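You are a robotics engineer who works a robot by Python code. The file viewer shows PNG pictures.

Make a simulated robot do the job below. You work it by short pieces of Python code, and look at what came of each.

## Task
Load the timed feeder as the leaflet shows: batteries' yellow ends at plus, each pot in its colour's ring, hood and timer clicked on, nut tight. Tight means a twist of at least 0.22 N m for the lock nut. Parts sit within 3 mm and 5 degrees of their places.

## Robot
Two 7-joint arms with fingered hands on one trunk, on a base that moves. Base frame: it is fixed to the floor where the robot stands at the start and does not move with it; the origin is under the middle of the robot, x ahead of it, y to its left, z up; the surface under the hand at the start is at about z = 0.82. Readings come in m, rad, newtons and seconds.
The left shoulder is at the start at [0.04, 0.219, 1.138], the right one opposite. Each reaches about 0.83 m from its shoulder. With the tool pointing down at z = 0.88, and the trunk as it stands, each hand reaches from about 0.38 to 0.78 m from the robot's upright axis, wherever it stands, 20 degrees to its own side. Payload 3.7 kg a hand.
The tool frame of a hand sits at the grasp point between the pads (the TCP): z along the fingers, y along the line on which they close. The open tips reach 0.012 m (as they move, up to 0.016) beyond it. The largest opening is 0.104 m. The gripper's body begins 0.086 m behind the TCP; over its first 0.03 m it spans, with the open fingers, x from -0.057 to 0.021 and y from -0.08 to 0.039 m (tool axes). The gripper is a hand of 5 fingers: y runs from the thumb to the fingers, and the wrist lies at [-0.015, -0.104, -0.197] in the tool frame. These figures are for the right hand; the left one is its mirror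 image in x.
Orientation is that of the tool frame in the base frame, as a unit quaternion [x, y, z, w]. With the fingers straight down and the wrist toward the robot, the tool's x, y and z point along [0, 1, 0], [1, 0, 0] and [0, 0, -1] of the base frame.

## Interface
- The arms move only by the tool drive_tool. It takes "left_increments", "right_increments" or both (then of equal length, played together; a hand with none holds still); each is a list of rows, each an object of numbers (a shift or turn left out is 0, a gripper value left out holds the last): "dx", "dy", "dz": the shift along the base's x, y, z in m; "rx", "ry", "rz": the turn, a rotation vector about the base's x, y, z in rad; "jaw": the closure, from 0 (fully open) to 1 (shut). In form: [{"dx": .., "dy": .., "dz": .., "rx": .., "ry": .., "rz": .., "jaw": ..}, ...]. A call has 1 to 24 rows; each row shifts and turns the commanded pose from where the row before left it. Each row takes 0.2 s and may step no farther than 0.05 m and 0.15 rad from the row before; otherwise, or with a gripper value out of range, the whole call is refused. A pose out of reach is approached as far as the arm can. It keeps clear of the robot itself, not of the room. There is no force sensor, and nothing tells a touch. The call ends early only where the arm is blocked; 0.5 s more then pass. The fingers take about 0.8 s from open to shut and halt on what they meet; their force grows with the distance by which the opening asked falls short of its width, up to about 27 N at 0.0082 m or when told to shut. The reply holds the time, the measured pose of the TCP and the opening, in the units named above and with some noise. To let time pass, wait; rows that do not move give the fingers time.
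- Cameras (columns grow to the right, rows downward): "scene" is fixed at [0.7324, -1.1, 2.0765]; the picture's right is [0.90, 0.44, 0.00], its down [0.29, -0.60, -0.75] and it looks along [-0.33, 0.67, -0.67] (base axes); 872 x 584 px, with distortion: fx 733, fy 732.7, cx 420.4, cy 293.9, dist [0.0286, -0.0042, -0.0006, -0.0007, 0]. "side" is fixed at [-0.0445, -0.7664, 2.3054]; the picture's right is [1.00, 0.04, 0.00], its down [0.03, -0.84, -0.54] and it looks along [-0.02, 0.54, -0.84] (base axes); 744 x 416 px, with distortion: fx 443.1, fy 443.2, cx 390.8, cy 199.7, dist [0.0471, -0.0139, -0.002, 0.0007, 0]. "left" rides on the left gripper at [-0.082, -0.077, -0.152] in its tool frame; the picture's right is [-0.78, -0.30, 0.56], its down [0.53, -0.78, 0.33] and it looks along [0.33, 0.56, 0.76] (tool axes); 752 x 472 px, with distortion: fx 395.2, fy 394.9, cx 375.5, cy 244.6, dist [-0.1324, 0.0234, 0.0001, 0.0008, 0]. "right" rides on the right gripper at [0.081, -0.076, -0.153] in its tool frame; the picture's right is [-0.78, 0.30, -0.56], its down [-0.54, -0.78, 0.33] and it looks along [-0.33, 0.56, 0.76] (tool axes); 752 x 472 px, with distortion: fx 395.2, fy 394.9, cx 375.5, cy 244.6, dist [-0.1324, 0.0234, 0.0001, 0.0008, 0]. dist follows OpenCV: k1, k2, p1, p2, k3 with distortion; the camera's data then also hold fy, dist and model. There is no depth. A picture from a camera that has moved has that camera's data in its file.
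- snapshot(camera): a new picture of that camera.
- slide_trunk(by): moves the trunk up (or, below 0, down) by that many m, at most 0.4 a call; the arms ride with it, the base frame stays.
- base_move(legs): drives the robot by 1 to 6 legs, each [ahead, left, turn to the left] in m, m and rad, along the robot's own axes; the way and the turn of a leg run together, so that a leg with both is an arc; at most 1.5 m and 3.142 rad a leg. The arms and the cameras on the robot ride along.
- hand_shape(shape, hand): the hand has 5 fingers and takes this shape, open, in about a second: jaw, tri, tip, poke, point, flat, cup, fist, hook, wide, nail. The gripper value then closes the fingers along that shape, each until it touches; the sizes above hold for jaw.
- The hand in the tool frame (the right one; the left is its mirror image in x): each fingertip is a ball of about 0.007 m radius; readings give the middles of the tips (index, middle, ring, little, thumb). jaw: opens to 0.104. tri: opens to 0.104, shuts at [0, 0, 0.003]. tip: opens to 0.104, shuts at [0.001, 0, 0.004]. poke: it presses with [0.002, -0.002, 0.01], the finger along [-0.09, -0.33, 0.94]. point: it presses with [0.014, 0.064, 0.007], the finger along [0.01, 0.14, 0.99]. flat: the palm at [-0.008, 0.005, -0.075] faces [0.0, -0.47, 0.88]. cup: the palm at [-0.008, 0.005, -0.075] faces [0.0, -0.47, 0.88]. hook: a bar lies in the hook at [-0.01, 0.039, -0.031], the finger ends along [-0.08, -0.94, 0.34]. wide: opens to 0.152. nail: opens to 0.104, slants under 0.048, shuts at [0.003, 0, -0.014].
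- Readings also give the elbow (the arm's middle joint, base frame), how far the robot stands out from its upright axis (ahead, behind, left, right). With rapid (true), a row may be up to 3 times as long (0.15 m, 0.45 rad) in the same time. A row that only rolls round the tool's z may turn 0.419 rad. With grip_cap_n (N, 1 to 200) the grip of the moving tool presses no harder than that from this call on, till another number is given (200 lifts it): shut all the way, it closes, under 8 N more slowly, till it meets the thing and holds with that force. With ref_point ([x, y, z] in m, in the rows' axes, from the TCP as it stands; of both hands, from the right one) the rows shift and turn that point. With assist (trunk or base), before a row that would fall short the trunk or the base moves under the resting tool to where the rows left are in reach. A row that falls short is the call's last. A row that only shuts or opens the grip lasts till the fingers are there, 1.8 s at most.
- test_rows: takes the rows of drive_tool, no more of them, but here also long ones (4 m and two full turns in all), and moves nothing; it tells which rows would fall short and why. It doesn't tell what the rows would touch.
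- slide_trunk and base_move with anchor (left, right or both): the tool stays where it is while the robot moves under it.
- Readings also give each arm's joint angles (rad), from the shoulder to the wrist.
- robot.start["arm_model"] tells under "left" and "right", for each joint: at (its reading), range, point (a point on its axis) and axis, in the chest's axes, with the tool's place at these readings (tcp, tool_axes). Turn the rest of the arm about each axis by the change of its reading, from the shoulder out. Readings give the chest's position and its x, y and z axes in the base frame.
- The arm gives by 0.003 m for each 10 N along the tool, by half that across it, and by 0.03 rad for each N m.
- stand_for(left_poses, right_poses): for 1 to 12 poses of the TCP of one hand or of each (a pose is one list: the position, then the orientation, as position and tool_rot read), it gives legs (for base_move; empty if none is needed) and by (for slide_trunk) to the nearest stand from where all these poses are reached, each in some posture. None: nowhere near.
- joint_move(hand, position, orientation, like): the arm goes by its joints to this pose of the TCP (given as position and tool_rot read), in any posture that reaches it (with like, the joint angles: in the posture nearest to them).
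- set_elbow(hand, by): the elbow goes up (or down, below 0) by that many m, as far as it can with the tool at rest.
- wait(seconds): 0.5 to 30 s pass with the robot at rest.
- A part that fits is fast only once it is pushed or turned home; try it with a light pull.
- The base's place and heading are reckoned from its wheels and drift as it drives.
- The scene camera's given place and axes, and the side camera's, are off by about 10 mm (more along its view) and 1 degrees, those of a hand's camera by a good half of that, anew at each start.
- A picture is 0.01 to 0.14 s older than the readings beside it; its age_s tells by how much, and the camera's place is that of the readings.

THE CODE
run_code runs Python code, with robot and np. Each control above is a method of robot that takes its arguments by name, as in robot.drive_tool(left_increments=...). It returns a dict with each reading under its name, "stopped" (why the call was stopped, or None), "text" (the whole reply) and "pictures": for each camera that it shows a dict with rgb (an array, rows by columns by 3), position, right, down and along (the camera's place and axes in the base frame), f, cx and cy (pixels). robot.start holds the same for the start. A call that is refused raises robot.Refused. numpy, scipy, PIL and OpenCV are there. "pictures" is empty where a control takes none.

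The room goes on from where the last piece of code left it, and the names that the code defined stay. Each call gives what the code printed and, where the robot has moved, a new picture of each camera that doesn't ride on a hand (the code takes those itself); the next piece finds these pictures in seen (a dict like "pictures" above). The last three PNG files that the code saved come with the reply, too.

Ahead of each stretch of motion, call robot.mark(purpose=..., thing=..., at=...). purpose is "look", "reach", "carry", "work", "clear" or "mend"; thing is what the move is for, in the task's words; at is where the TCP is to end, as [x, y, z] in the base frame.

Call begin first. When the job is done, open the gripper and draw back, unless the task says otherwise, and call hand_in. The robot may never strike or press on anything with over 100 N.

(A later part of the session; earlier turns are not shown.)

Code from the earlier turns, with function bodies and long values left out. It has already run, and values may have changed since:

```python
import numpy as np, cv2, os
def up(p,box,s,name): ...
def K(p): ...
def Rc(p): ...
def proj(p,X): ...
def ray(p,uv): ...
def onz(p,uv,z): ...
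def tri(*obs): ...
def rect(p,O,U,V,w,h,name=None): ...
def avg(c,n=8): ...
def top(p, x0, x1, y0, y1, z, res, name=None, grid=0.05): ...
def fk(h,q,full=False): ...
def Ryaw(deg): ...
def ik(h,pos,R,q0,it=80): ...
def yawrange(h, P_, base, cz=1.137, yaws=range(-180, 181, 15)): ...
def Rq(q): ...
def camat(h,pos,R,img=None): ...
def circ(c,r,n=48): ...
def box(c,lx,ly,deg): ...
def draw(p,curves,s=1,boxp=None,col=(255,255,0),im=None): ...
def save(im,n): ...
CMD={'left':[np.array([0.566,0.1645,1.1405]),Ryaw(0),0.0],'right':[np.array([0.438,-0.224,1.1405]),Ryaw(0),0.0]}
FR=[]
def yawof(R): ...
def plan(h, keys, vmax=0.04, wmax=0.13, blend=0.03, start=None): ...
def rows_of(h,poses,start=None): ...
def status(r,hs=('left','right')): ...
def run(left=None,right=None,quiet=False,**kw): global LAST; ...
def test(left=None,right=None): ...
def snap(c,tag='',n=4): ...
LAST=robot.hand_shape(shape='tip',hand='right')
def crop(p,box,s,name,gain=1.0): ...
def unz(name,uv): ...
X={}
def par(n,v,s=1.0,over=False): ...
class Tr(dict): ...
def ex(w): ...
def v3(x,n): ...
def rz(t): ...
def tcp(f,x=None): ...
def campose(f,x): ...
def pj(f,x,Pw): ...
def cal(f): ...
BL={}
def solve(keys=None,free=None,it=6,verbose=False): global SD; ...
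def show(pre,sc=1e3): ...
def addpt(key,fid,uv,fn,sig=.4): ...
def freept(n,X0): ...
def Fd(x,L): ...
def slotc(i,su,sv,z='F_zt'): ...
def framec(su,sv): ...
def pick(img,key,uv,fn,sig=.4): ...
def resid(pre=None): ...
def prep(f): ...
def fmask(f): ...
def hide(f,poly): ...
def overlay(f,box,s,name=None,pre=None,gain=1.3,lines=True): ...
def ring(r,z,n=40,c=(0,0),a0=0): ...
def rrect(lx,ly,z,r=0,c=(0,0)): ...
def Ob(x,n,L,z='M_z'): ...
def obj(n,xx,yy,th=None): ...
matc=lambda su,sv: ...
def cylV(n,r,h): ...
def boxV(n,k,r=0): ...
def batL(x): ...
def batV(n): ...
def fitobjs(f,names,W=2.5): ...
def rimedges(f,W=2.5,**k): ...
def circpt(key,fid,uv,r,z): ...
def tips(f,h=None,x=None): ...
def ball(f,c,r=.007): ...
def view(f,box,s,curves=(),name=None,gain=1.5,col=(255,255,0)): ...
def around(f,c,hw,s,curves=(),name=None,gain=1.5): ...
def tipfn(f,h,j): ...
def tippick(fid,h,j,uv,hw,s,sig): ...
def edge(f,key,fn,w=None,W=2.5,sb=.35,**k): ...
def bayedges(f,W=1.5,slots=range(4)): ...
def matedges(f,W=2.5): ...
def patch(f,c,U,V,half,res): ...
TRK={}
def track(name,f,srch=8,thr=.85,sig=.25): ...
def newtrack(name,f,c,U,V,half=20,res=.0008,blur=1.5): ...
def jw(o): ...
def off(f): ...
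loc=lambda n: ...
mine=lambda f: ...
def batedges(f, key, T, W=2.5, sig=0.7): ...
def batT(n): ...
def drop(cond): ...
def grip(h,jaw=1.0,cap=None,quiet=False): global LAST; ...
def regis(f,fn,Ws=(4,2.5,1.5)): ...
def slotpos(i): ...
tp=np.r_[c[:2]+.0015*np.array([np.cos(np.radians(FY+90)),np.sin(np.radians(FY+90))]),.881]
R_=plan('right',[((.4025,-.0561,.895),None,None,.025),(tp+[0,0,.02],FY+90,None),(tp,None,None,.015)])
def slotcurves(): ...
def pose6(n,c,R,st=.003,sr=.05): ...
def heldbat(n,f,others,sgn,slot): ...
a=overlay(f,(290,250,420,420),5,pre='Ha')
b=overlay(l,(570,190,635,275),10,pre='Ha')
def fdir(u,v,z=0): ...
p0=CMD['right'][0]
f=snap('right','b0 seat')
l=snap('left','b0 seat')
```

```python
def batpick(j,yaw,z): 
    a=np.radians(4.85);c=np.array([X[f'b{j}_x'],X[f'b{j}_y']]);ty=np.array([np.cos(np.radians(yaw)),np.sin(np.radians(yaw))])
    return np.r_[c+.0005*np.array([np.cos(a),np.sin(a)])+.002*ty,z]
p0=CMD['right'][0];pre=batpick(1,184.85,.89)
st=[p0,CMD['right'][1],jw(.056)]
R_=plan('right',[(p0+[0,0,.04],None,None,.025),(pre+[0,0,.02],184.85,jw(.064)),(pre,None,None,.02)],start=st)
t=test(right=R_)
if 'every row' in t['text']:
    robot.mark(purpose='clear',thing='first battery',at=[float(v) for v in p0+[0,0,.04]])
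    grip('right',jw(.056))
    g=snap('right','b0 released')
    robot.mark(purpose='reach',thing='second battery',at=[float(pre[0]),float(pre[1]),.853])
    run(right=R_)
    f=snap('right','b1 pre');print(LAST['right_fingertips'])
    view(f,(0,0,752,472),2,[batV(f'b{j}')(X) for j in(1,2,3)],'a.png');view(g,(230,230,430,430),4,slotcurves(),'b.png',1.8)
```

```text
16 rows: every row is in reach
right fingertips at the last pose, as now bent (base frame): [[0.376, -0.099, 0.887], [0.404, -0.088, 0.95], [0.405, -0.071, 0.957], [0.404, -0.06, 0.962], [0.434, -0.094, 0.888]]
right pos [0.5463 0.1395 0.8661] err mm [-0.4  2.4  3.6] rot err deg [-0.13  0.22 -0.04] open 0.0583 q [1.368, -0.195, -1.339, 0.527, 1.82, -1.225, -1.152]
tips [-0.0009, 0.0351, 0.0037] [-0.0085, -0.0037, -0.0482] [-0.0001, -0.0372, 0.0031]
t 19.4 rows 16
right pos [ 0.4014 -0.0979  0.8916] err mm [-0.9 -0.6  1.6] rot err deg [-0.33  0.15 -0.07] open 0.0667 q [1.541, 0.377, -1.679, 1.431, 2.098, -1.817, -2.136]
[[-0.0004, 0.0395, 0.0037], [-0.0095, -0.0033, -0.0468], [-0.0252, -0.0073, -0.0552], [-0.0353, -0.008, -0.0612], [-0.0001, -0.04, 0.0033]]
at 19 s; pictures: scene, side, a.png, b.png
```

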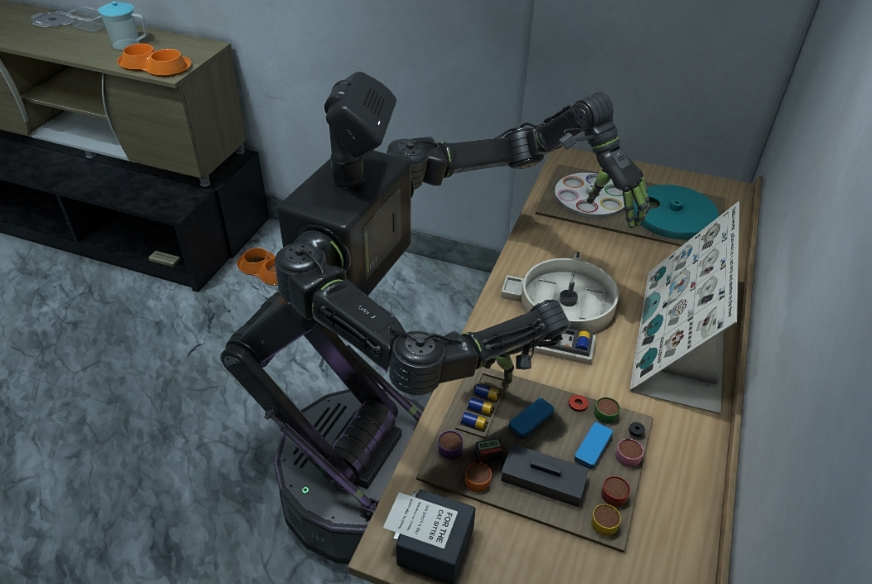

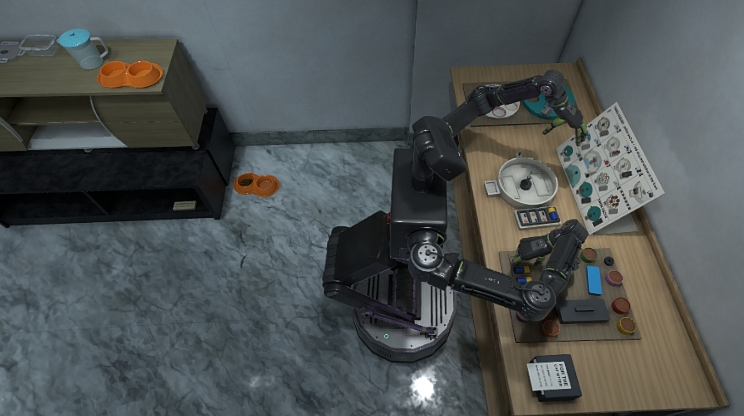

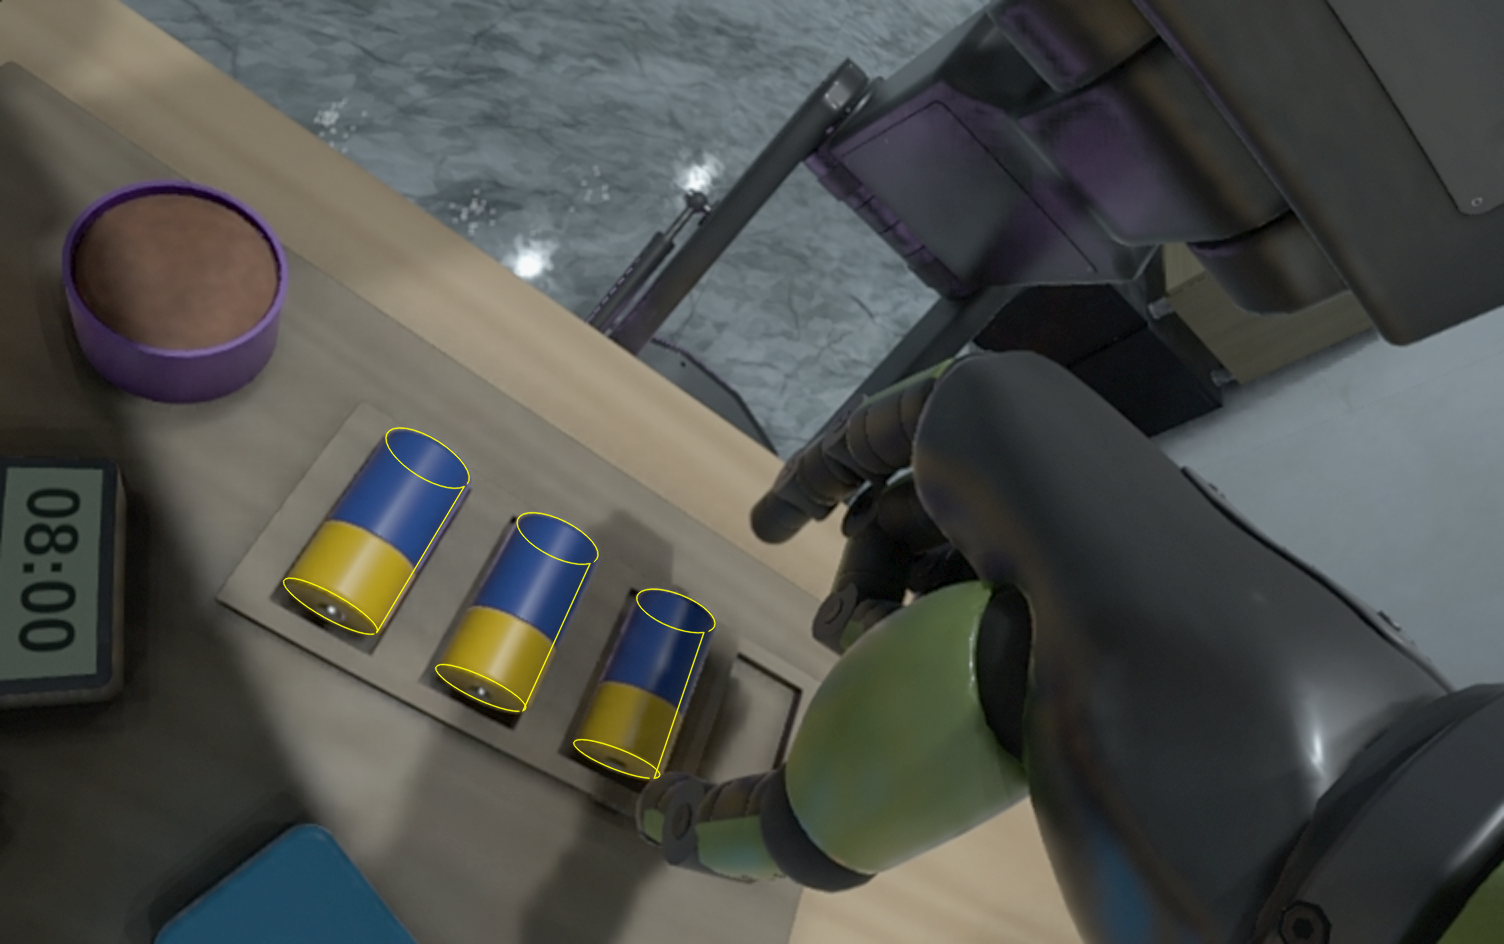

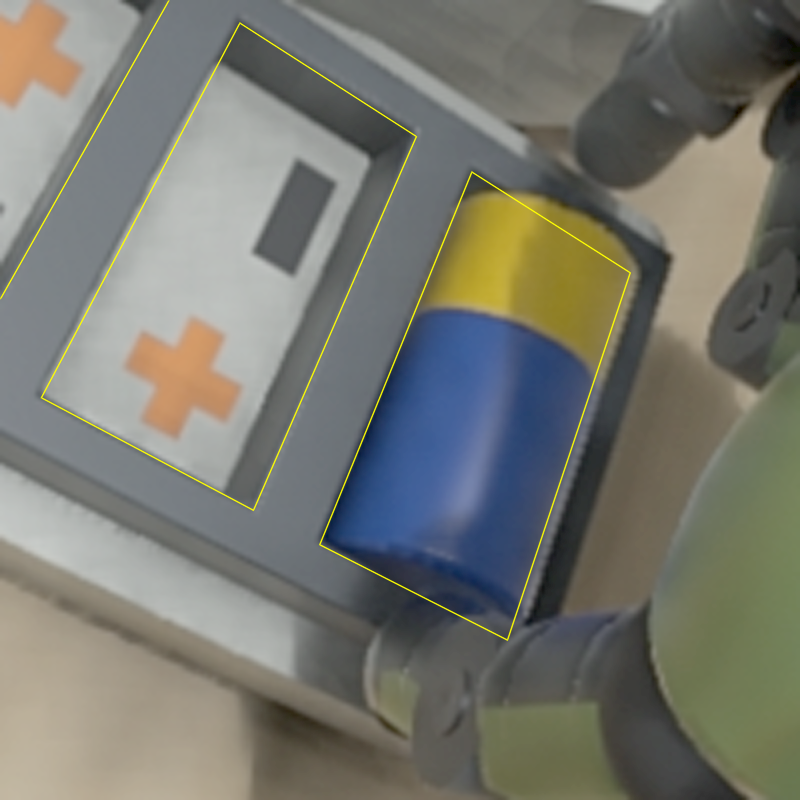

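```python
hide(f,[(310,380),(310,450),(400,450),(400,370)])
def rg(f,W):
    for j in(1,2,3):batedges(f,f'b{j}',batT(f'b{j}'),W)
    fitobjs(f,['purple'],W)
regis(f,rg);solve(it=3);o=off(f)
for p_ in['right','bat','b1','M_z']:show(p_)
def batz(): return X['M_z']+X['bat_r']+X['bat_dz']
tp=batpick(1,184.85,batz()+.0115)-o;print(tp,batz())
run(right=plan('right',[(tp,None,None,.016)]))
grip('right',1,12)
f=snap('right','b1 grip');T=tips(f)
view(f,(260,230,440,430),4,[ball(f,T[0]),ball(f,T[4])],'a.png',gain=1.9);
```

```text
19 b1 pre tcp [ 0.402  -0.0984  0.8918] yaw -175.00 tcp-cmd [-0.3 -1.1  1.8] [-0.44  0.41  0.15] read-cmd [-0.9 -0.6  1.6]
19 b1 pre tcp [ 0.4018 -0.0981  0.8917] yaw -175.12 tcp-cmd [-0.5 -0.8  1.7] [-0.33  0.32  0.03] read-cmd [-0.9 -0.6  1.6]
right_t0=0.16±0.44  right_r0=0.23±0.08  right_t1=1.44±0.43  right_r1=-0.12±0.07  right_t2=-4.74±0.78  right_r2=0.14±0.08
bat_r=12.56±0.05  bat_l=47.38±0.13  bat_b=6.41±0.06  bat_dz=-0.82±0.30
b1_x=403.83±0.42  b1_y=-97.03±0.44  b1_th=5.09±0.20
M_z=831.27±0.87
[ 0.4028 -0.0963  0.8528] 0.84301307743717
t 21.2 rows 4
right pos [ 0.4027 -0.0958  0.8541] err mm [-0.1  0.5  1.3] rot err deg [-0.33  0.15 -0.07] open 0.0667 q [1.487, 0.358, -1.717, 1.395, 2.051, -1.766, -2.176]
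right pos [ 0.4025 -0.0956  0.854 ] err mm [-0.3  0.7  1.2] rot err deg [-0.33  0.15 -0.07] open 0.0433 q [1.487, 0.358, -1.717, 1.396, 2.051, -1.765, -2.176]
tips [-0.0007, 0.0262, 0.0042] [-0.0088, -0.0042, -0.0534] [0.0007, -0.0316, 0.0032]
at 23 s; pictures: scene, side, a.png
```

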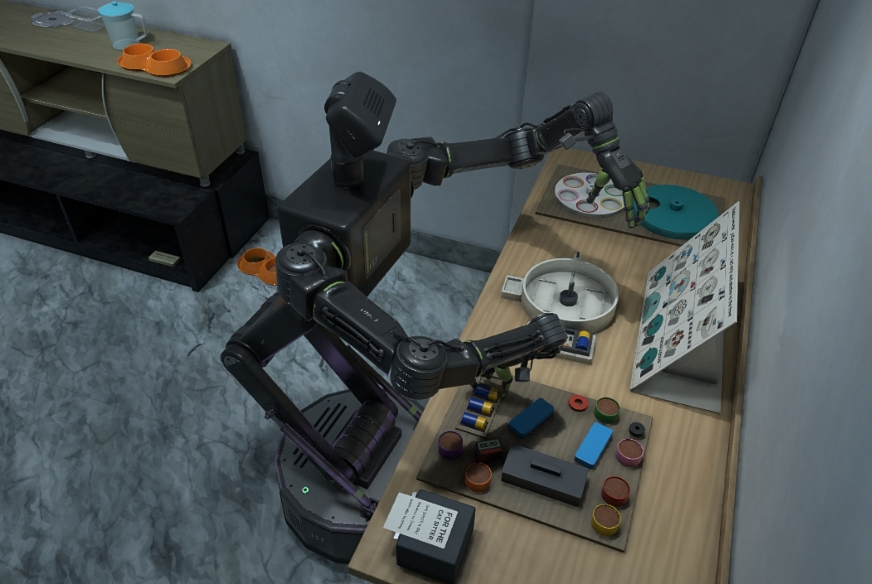

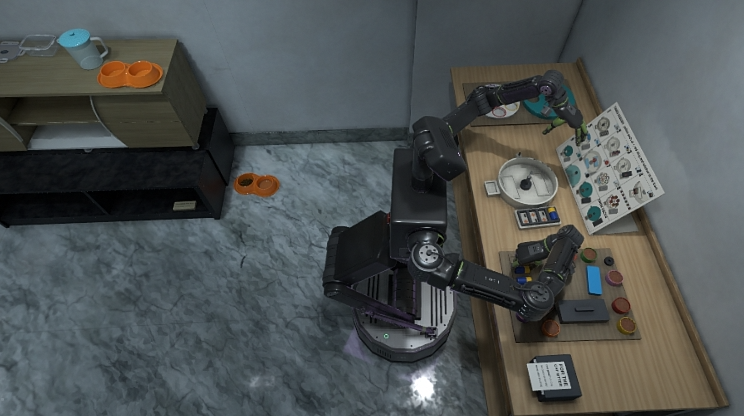

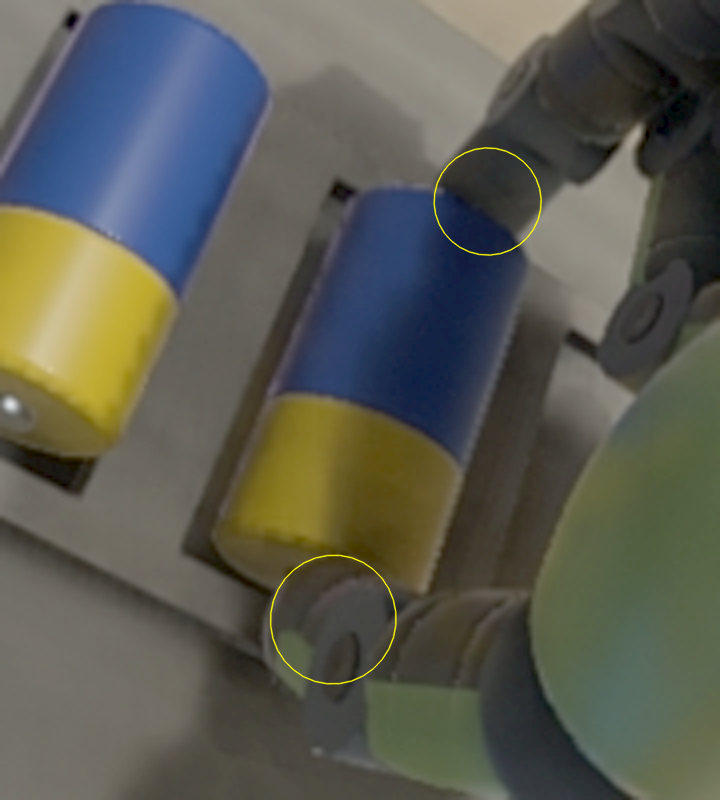

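```python
OFB=np.array([-.0006,.0017,.0021])
def carrybat(slot,sgn,name,tag):
    FY=np.degrees(X['F_th']);R=Ryaw(FY+90)
    tp=slotpos(slot)+fdir(0,-.5*sgn,18)-R@[.0003,-.0025,.0113]-OFB
    p0=CMD['right'][0]
    robot.mark(purpose='carry',thing=name,at=[float(v) for v in tp-[0,0,.015]])
    run(right=plan('right',[(p0+[0,0,.042],None,None,.025),(tp+[0,0,.02],R,None),(tp,None,None,.015)]))
    f=snap('right',tag);l=snap('left',tag)
    hide(f,[(310,370),(310,430),(400,450),(400,370)]);hide(f,[(355,285),(400,295),(400,240),(372,250)])
    regis(f,lambda f,W:(bayedges(f,W,range(slot)),rimedges(f,min(W,2.5)),frameedges(f,W)))
    regis(l,lambda f,W:(bayedges(f,W,range(slot)),rimedges(f,min(W,2.5)),[track(k,f,8) for k in TRK]))
    T=heldbat('H'+tag[:2],f,[l],sgn,slot)
    a=overlay(f,(270,230,440,420),4,pre='H');u=pj(l,X,slotpos(slot))[0];b=overlay(l,(u[0]-38,u[1]-48,u[0]-38+76,u[1]-48+76),10,pre='H')
    save(np.hstack([a,np.pad(b,((0,760-b.shape[0]),(0,0),(0,0)))]),'a.png')
    return f,l
def frameedges(f,W):
    cs=[(1,1),(-1,1),(-1,-1),(1,-1)]
    for k in range(4):
        a,b=cs[k],cs[(k+1)%4]
        fn=(lambda a,b:lambda x:np.linspace(framec(*a)(x)[0]*.95+framec(*b)(x)[0]*.05,framec(*a)(x)[0]*.05+framec(*b)(x)[0]*.95,6))(a,b)
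        V=fn(X);t=V[-1]-V[0];nin=np.array([-t[1],t[0],0]);nin/=np.linalg.norm(nin);d=campose(f,X)[1]-V.mean(0);vis=d@nin/d[2]
        if vis>.03: edge(f,f'frame{k}',fn,(-1,-1,-1),W,sb=.25,step=5,minG=10)
        elif vis<-.2: edge(f,f'frame{k}',fn,(1,1,1),W,sb=.25,step=5,minG=3)
f,l=carrybat(2,-1,'second battery','b1 over')
```

```text
t 27.0 rows 17
right pos [0.5108 0.1308 0.8802] err mm [ 0.6 -0.8  0.5] rot err deg [-0.24  0.09 -0.05] open 0.043 q [1.517, -0.009, -1.7, 0.949, 2.122, -1.011, -0.969]
21 b1 over tcp [0.51   0.1316 0.8799] yaw 99.61 tcp-cmd [-0.2 -0.1  0.1] [-0.13 -0.07 -0.19] read-cmd [ 0.6 -0.8  0.5]
22 b1 over tcp [0.5201 0.2934 1.112 ] yaw -22.19 tcp-cmd [0.1 3.4 2. ] [-0.17 -0.   -0.19] read-cmd [0.  2.8 3.1]
in tool [ 0.1789 -2.0846 11.8225] axis in feeder [ 0.0011 -0.9997 -0.0254] centre-slot (u,v,z) mm [ 0.2474 -0.9156 15.5132]
Hb1_p0=510.18±0.12  Hb1_r0=1.43±0.74  Hb1_p1=129.46±0.16  Hb1_r1=1.13±2.62  Hb1_p2=868.05±0.28  Hb1_r2=0.26±0.31
at 27 s; pictures: scene, side, a.png
```

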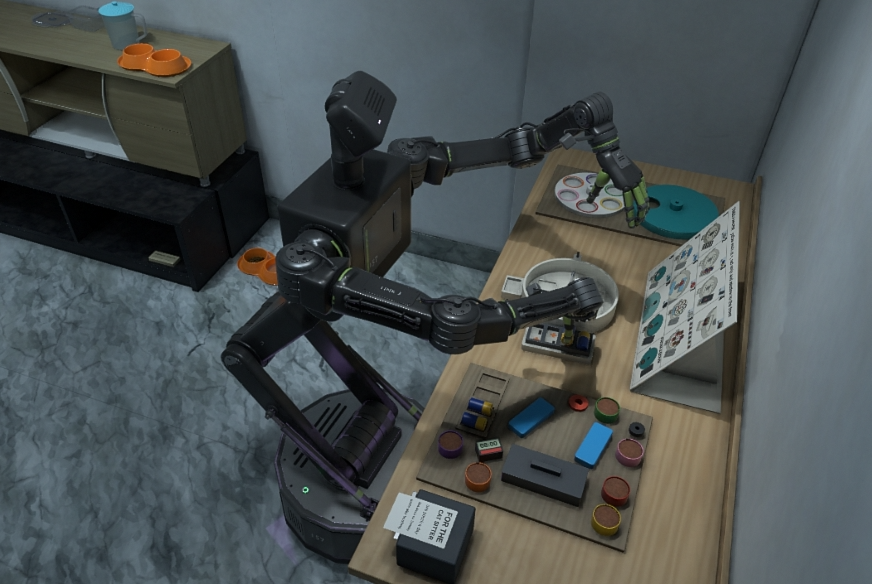

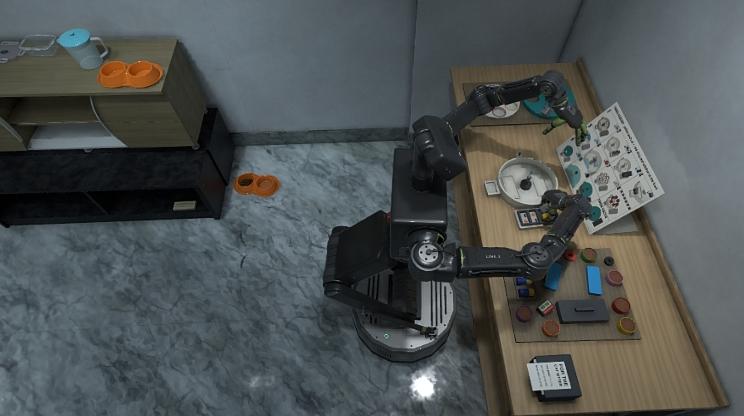

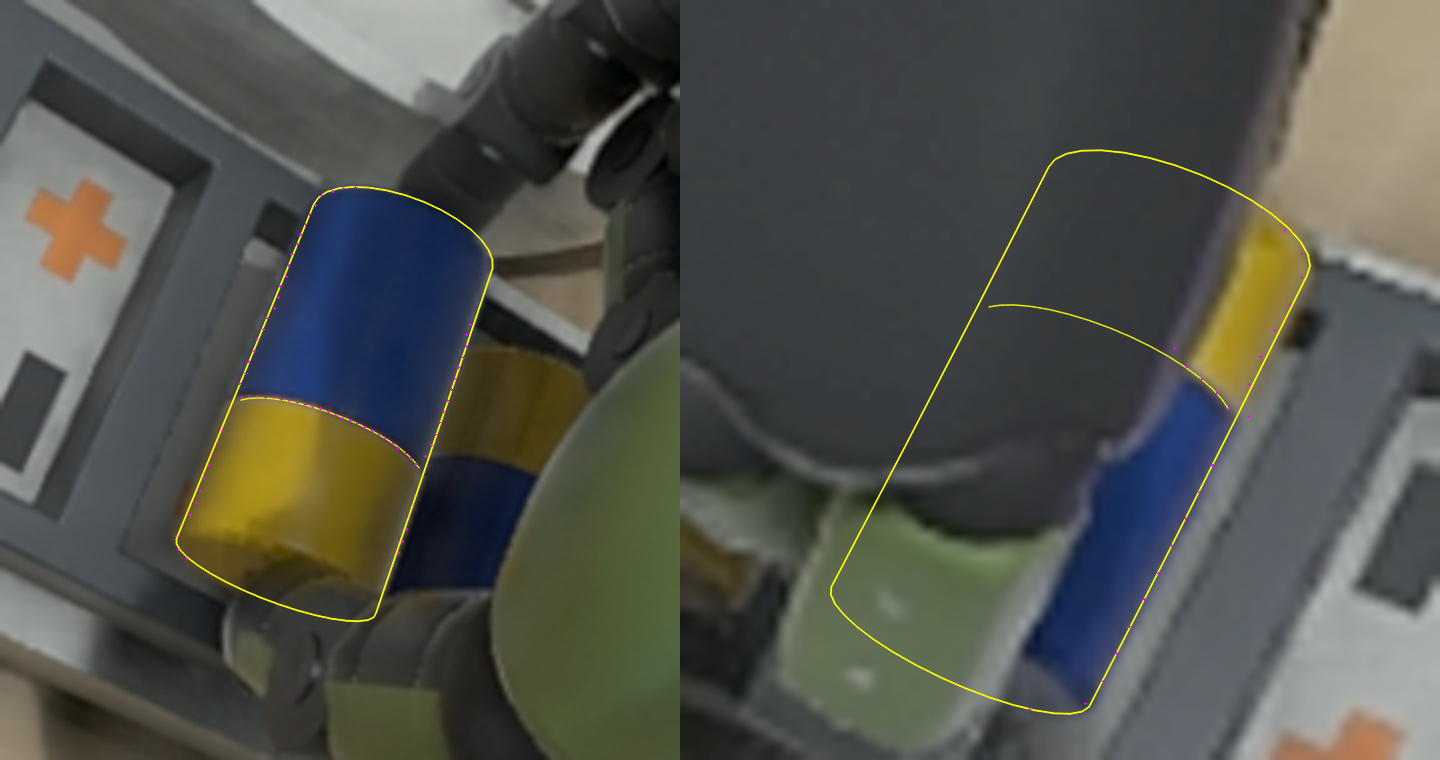

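```python
def seatbat(n,slot,sgn,dz,name,v=None):
    d=rz(X['F_th']).T@(v3(X,n+'_p')-slotpos(slot))*1e3;p0=CMD['right'][0];v=-.5*sgn if v is None else v
    p1=p0+fdir(-d[0],v-d[1],dz-d[2])
    run(right=plan('right',[(np.r_[p1[:2],p0[2]-.002],None,None,.005),(p1,None,None,.007)]))
    robot.mark(purpose='clear',thing=name,at=[float(a) for a in p1+[0,0,.04]])
    R=CMD['right'][1]
    if dz>2: run(right=[(p1+fdir(0,-1),R,jw(.0495)),(p1+fdir(0,-2),R,jw(.0495)),(p1+fdir(0,-2),R,jw(.0495))])
    else: grip('right',jw(.055))
    print(LAST['right_fingertips'])
    g=snap('right',name+' released');view(g,(230,200,430,430),4,slotcurves(),'b.png',1.8)
seatbat('Hb1',2,-1,5,'second battery',0.)
```

```text
t 28.1 rows 4
right pos [0.5096 0.1318 0.8712] err mm [-0.2 -0.7  2. ] rot err deg [-0.23 -0.02  0.07] open 0.043 q [1.497, -0.014, -1.7, 0.939, 2.114, -1.002, -0.977]
t 29.0 rows 3
right pos [0.5099 0.1308 0.8703] err mm [-0.2  0.3  1.1] rot err deg [-0.23 -0.02  0.07] open 0.049 q [1.497, -0.01, -1.698, 0.937, 2.114, -1.005, -0.981]
[[-0.0004, 0.0297, 0.0042], [-0.0096, -0.0025, -0.0593], [-0.0252, -0.0043, -0.0654], [-0.036, -0.0053, -0.0702], [-0.0003, -0.0337, 0.002]]
at 29 s; pictures: scene, side, b.png
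```

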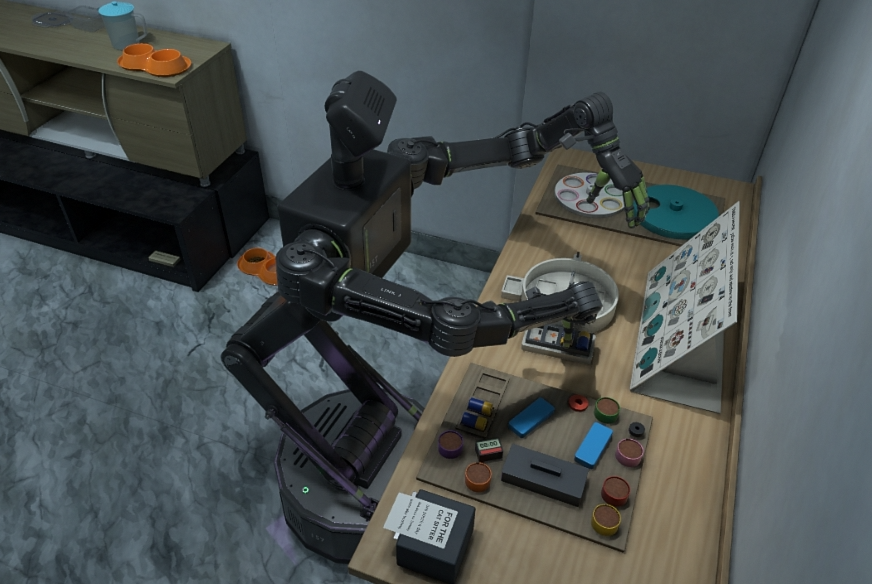

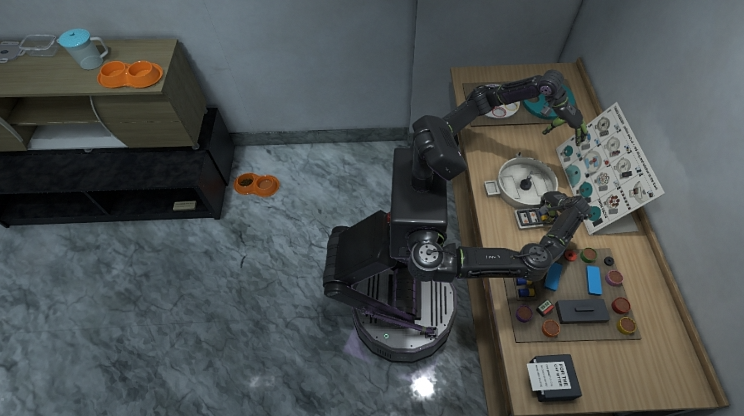

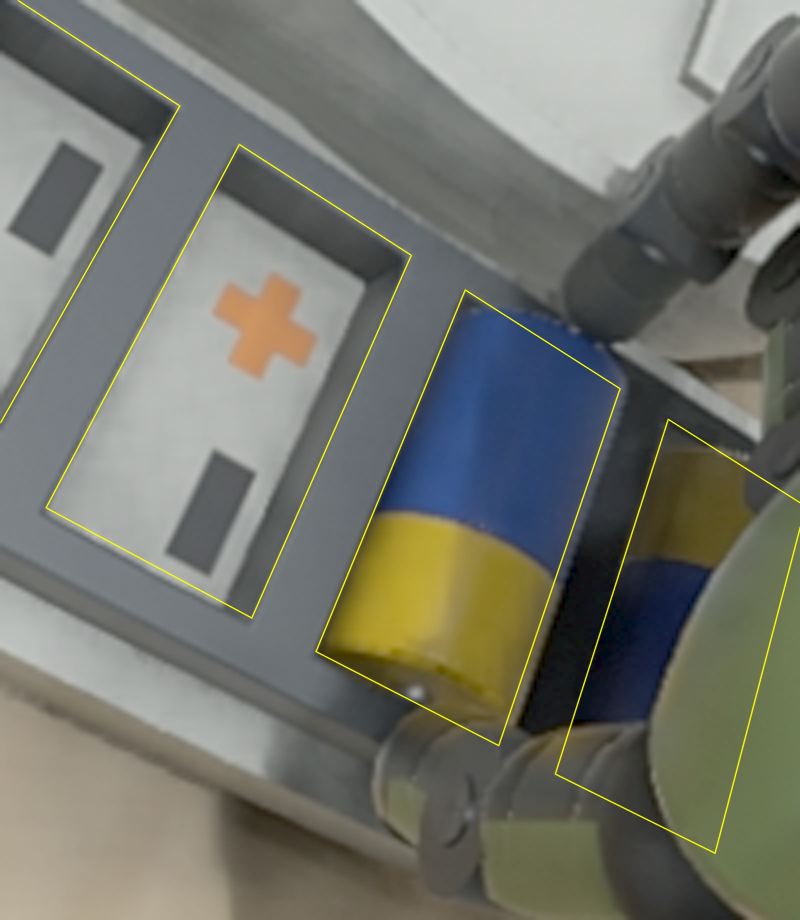

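```python
def checkbat(g,slot,sgn,others=()):
    n=f'S{slot}';Rf=rz(X['F_th']);Rb=Rf@rz(sgn*np.pi/2)
    T=pose6(n,slotpos(slot),Rb)
    for W in(4,2.5,1.5):
        for q in[g]+list(others): batedges(q,n,T,W)
        solve([k for k in BL if k[1].startswith(n)],lambda k:k.startswith(n),4)
    c=v3(X,n+'_p');ax=T(X,[1,0,0])[0]-c
    print(slot,'axis',Rf.T@ax,'centre-slot',Rf.T@(c-slotpos(slot))*1e3,'sd z',SD[n+'_p2']*1e3)
g=FR[-1];hide(g,[(310,375),(310,430),(400,450),(400,370)]);hide(g,[(365,280),(400,295),(400,240),(372,250)])
regis(g,lambda f,W:(bayedges(f,W,range(2)),rimedges(f,min(W,2.5)),frameedges(f,W)))
checkbat(g,2,-1);overlay(g,(290,250,410,410),6,'a.png',pre='S',gain=1.8);
```

```text
23 second battery released tcp [0.5104 0.1308 0.8703] yaw 99.70 tcp-cmd [0.3 0.3 1.1] [-0.08 -0.1  -0.1 ] read-cmd [-0.2  0.3  1.1]
2 axis [ 0.0151 -0.9985 -0.0535] centre-slot [ 1.4893  1.3227 -2.4394] sd z 0.981399195322298
at 29 s; pictures: a.png
```

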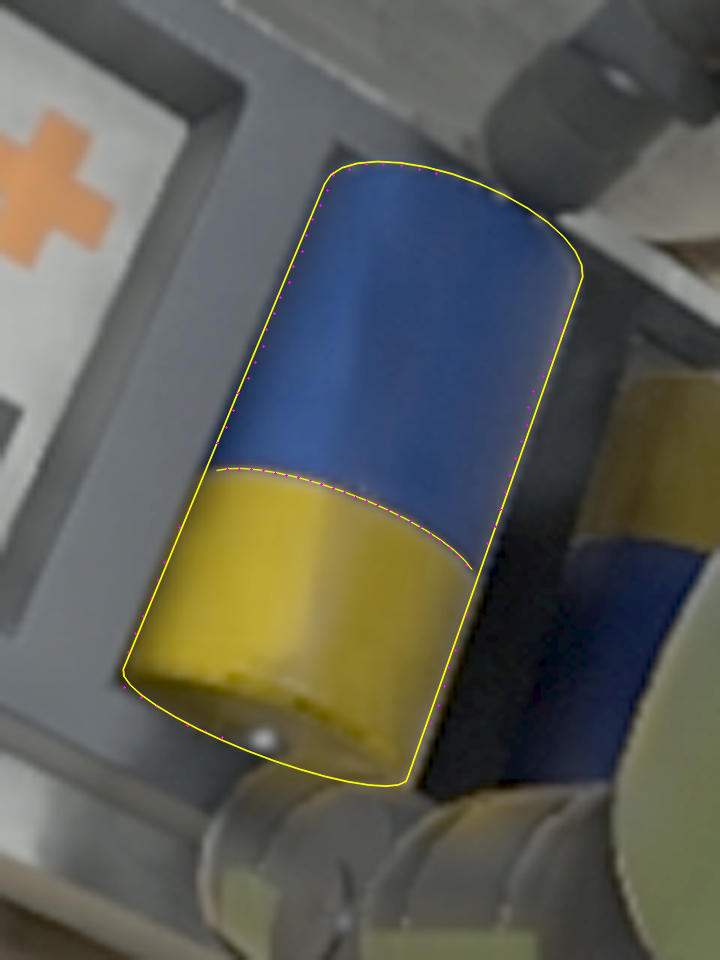

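```python
def reachbat(j,yaw,o,name):
    p0=CMD['right'][0];tp=batpick(j,yaw,batz()+.0115)-o
    robot.mark(purpose='reach',thing=name,at=[float(v) for v in tp])
    run(right=plan('right',[(p0+[0,0,.035],None,None,.025),(tp+[0,0,.052],yaw,jw(.064)),(tp,None,None,.018)]))
    f=snap('right',f'b{j} open');hide(f,[(310,380),(310,450),(400,450),(400,370)])
    o2=regis(f,lambda f,W:[batedges(f,f'b{k}',batT(f'b{k}'),W) for k in ([j] if yaw<90 else range(j,4))]+[fitobjs(f,['green','wash'] if yaw<90 else ['purple'],W)])
    print('miss mm',(tcp(f)[0]-tp-o)*1e3)
    overlay(f,(150,180,450,440),3,'a.png',gain=1.8)
    return f
f=reachbat(2,4.85,np.array([-.001,0,.0012]),'third battery')
```

```text
t 33.1 rows 19
right pos [ 0.4103 -0.1425  0.8552] err mm [-0.4 -4.   1.9] rot err deg [ 0.25 -0.07  0.09] open 0.0648 q [1.826, 0.757, -2.211, 2.311, 0.665, -1.133, 1.78]
24 b2 open tcp [ 0.4111 -0.1412  0.8556] yaw 4.89 tcp-cmd [ 0.5 -2.8  2.3] [ 0.3  -0.15  0.04] read-cmd [-0.4 -4.   1.9]
miss mm [ 1.4561 -2.7539  1.0994]
at 33 s; pictures: scene, side, a.png
```

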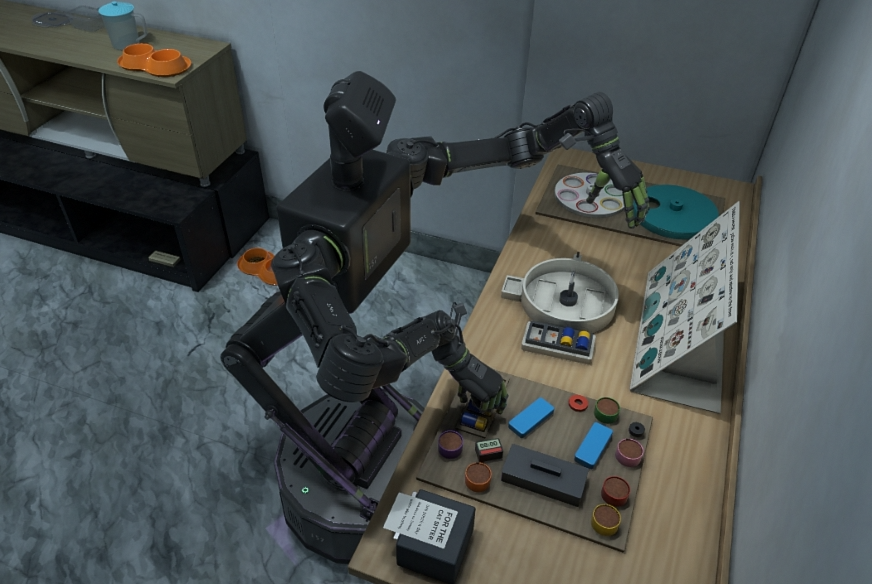

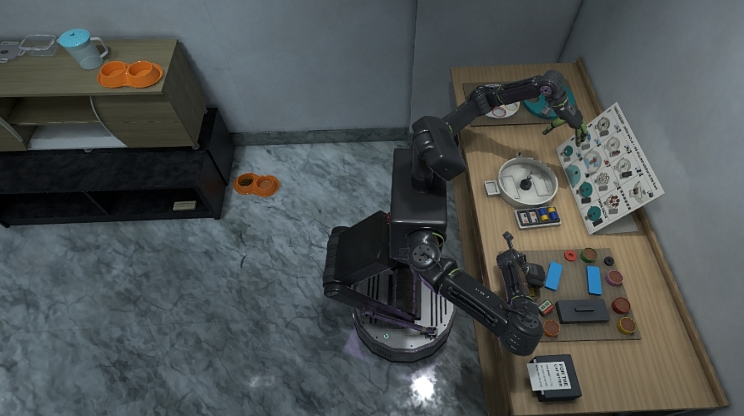

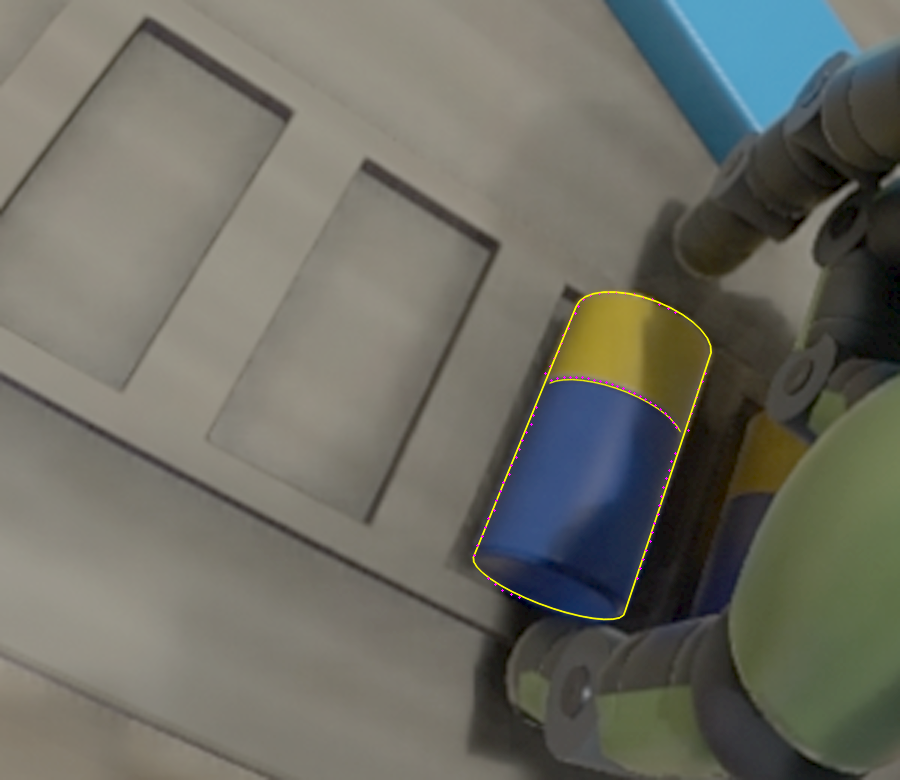

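```python
def nudge_grip(h,d,cap,jaw=1.):
    p0,R,j=CMD[h];d=np.array(d)
    run(**{h:[(p0+d*.6,R,j),(p0+d,R,j),(p0+d,R,jaw)]},grip_cap_n=cap)
    print('tips',[LAST[h+'_fingertips'][k] for k in(0,1,4)])
nudge_grip('right',[-.0015,.0028,-.0011],12)
if 0.040<LAST['right_opening']<0.048:
    OFB=np.array([0,.0003,.0008])
    f,l=carrybat(1,1,'third battery','b2 over')
```

```text
t 35.1 rows 3
right pos [ 0.4089 -0.137   0.8558] err mm [-0.3 -1.3  3.6] rot err deg [ 0.25 -0.07  0.09] open 0.043 q [1.819, 0.744, -2.203, 2.311, 0.667, -1.145, 1.791]
tips [[0.0006, 0.0275, 0.0042], [-0.0087, -0.0035, -0.0499], [0.0004, -0.0328, 0.0033]]
t 39.1 rows 18
right pos [0.4754 0.1252 0.883 ] err mm [ 1.2 -0.7  2. ] rot err deg [-0.01  0.11  0.07] open 0.0417 q [1.569, 0.087, -1.751, 1.199, 2.103, -0.911, -0.833]
25 b2 over tcp [0.475  0.1246 0.883 ] yaw 99.61 tcp-cmd [ 0.8 -1.3  2. ] [ 0.01 -0.16 -0.19] read-cmd [ 1.2 -0.7  2. ]
26 b2 over tcp [0.5201 0.2931 1.112 ] yaw -22.19 tcp-cmd [0.1 3.1 2. ] [-0.14 -0.01 -0.19] read-cmd [0.  2.8 3. ]
in tool [-1.8205 -3.5254 10.7818] axis in feeder [ 0.02    0.9991 -0.0364] centre-slot (u,v,z) mm [ 2.6172 -3.2284 19.7222]
Hb2_p0=477.40±0.16  Hb2_r0=-2.20±1.04  Hb2_p1=121.45±0.29  Hb2_r1=0.65±2.61  Hb2_p2=872.26±0.39  Hb2_r2=-0.98±0.49
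at 39 s; pictures: scene, side, a.png
```

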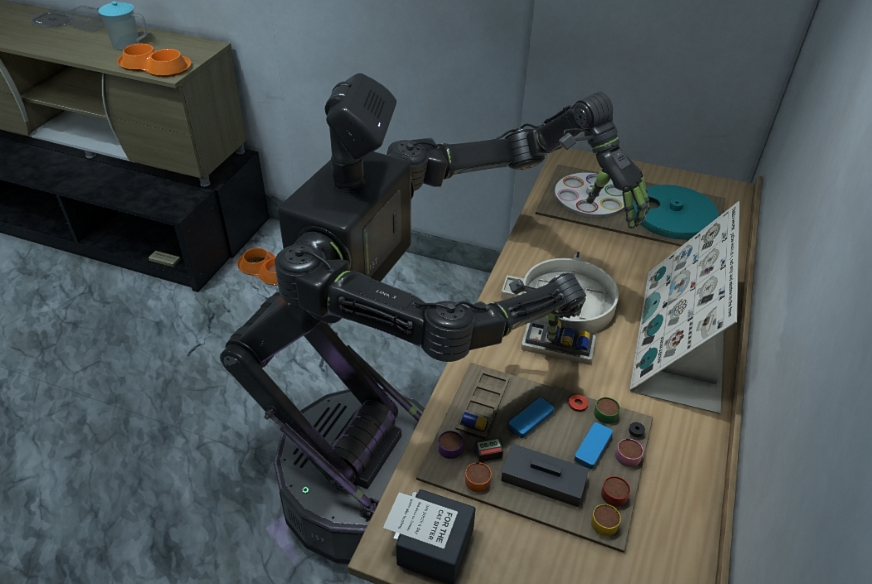

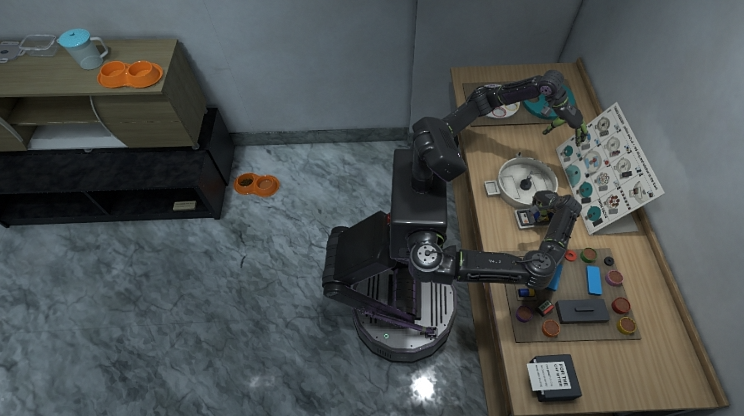

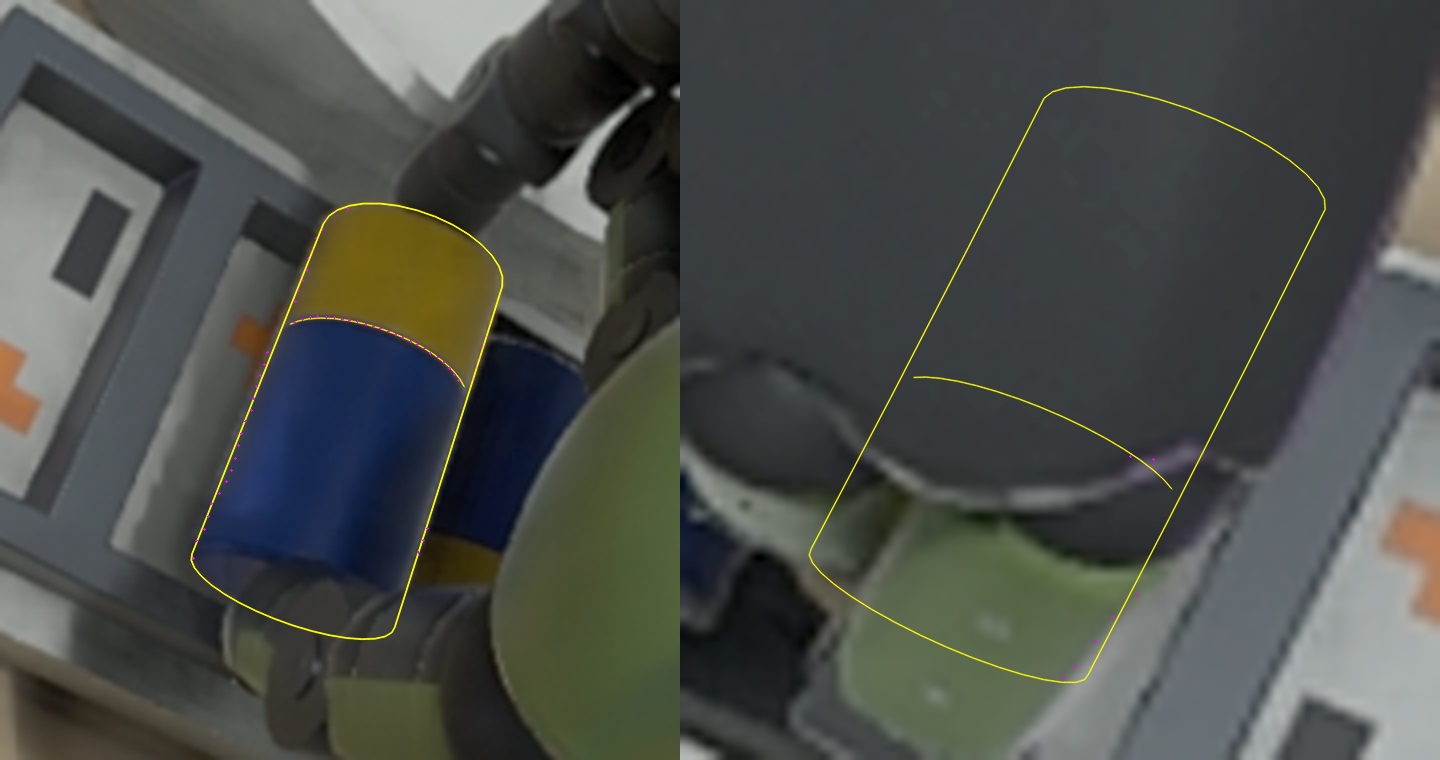

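```python
drop(lambda k:k[1].startswith('Hb2'))
def heldbat2(n,f,sgn,slot,z0=.0118):
    pt,Rt=tcp(f);Rb=np.c_[sgn*Rt[:,1],np.cross(-Rt[:,2],sgn*Rt[:,1]),-Rt[:,2]];tp_=np.array(f['read']['right_fingertips']);ym=(tp_[0,1]+tp_[4,1])/2+.0006
    T=pose6(n,pt+Rt@[0,ym,z0],Rb,.004,.02)
    BL[('pr',n,f['id'])]=(lambda x:(Rt.T@(v3(x,n+'_p')-pt)-[0,ym,z0])[1:]/[.0006,.0008],1.)
    for W in(4,2.5,1.5):
        batedges(f,n,T,W);solve([k for k in BL if k[1].startswith(n)],lambda k:k.startswith(n),4)
    c=v3(X,n+'_p');ax=T(X,[1,0,0])[0]-c;Rf=rz(X['F_th'])
    print('ym',ym,'in tool',Rt.T@(c-pt)*1e3,'axis in feeder',Rf.T@ax,'centre-slot (u,v,z) mm',Rf.T@(c-slotpos(slot))*1e3)
    return T
T=heldbat2('Hb2',f,1,1,.0122);print(LAST['right_fingertips'])
overlay(f,(290,250,420,420),6,'a.png',pre='H',gain=1.8);
```

```text
ym -0.002850000000000002 in tool [-2.4842 -2.6619 12.1271] axis in feeder [ 0.0119  0.9998 -0.0148] centre-slot (u,v,z) mm [ 3.2875 -2.3675 18.3784]
[[-0.0004, 0.0259, 0.0037], [-0.0087, -0.0026, -0.0588], [-0.0244, -0.0048, -0.0651], [-0.0367, -0.0055, -0.0699], [0.0004, -0.0328, 0.0033]]
at 39 s; pictures: a.png
```

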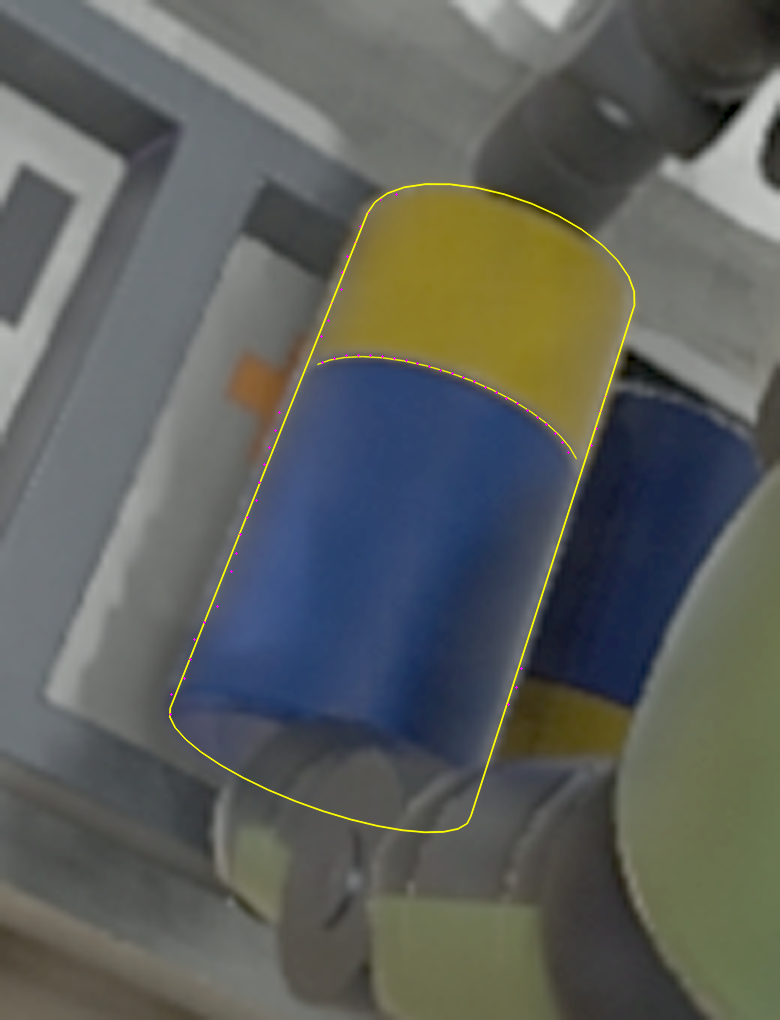

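```python
X['Hb2_p0']-=.0003
seatbat('Hb2',1,1,5,'third battery',-.7)
g=FR[-1];hide(g,[(310,375),(310,430),(400,450),(400,370)]);hide(g,[(365,280),(400,295),(400,240),(372,250)])
regis(g,lambda f,W:(bayedges(f,W,range(1)),rimedges(f,min(W,2.5)),frameedges(f,W)))
checkbat(g,1,1)
```

```text
t 40.6 rows 5
right pos [0.4718 0.1256 0.8695] err mm [ 0.8 -1.4  1.8] rot err deg [-0.01  0.11  0.07] open 0.0417 q [1.546, 0.084, -1.758, 1.203, 2.082, -0.89, -0.829]
t 41.6 rows 3
right pos [0.4727 0.1254 0.8686] err mm [1.4 0.4 0.9] rot err deg [-0.01  0.11  0.07] open 0.0501 q [1.543, 0.089, -1.758, 1.206, 2.08, -0.888, -0.831]
[[-0.0009, 0.0322, 0.0042], [-0.009, -0.0041, -0.0552], [-0.0252, -0.0058, -0.0633], [-0.037, -0.0079, -0.0684], [0.0002, -0.0345, 0.0028]]
27 third battery released tcp [0.4722 0.1247 0.8677] yaw 99.60 tcp-cmd [ 0.9 -0.3  0. ] [ 0.06 -0.17 -0.2 ] read-cmd [1.4 0.4 0.9]
1 axis [0.0025 0.9999 0.011 ] centre-slot [ 2.1301  0.9714 -4.1026] sd z 1.3218028226963472
at 42 s; pictures: scene, side, b.png
```

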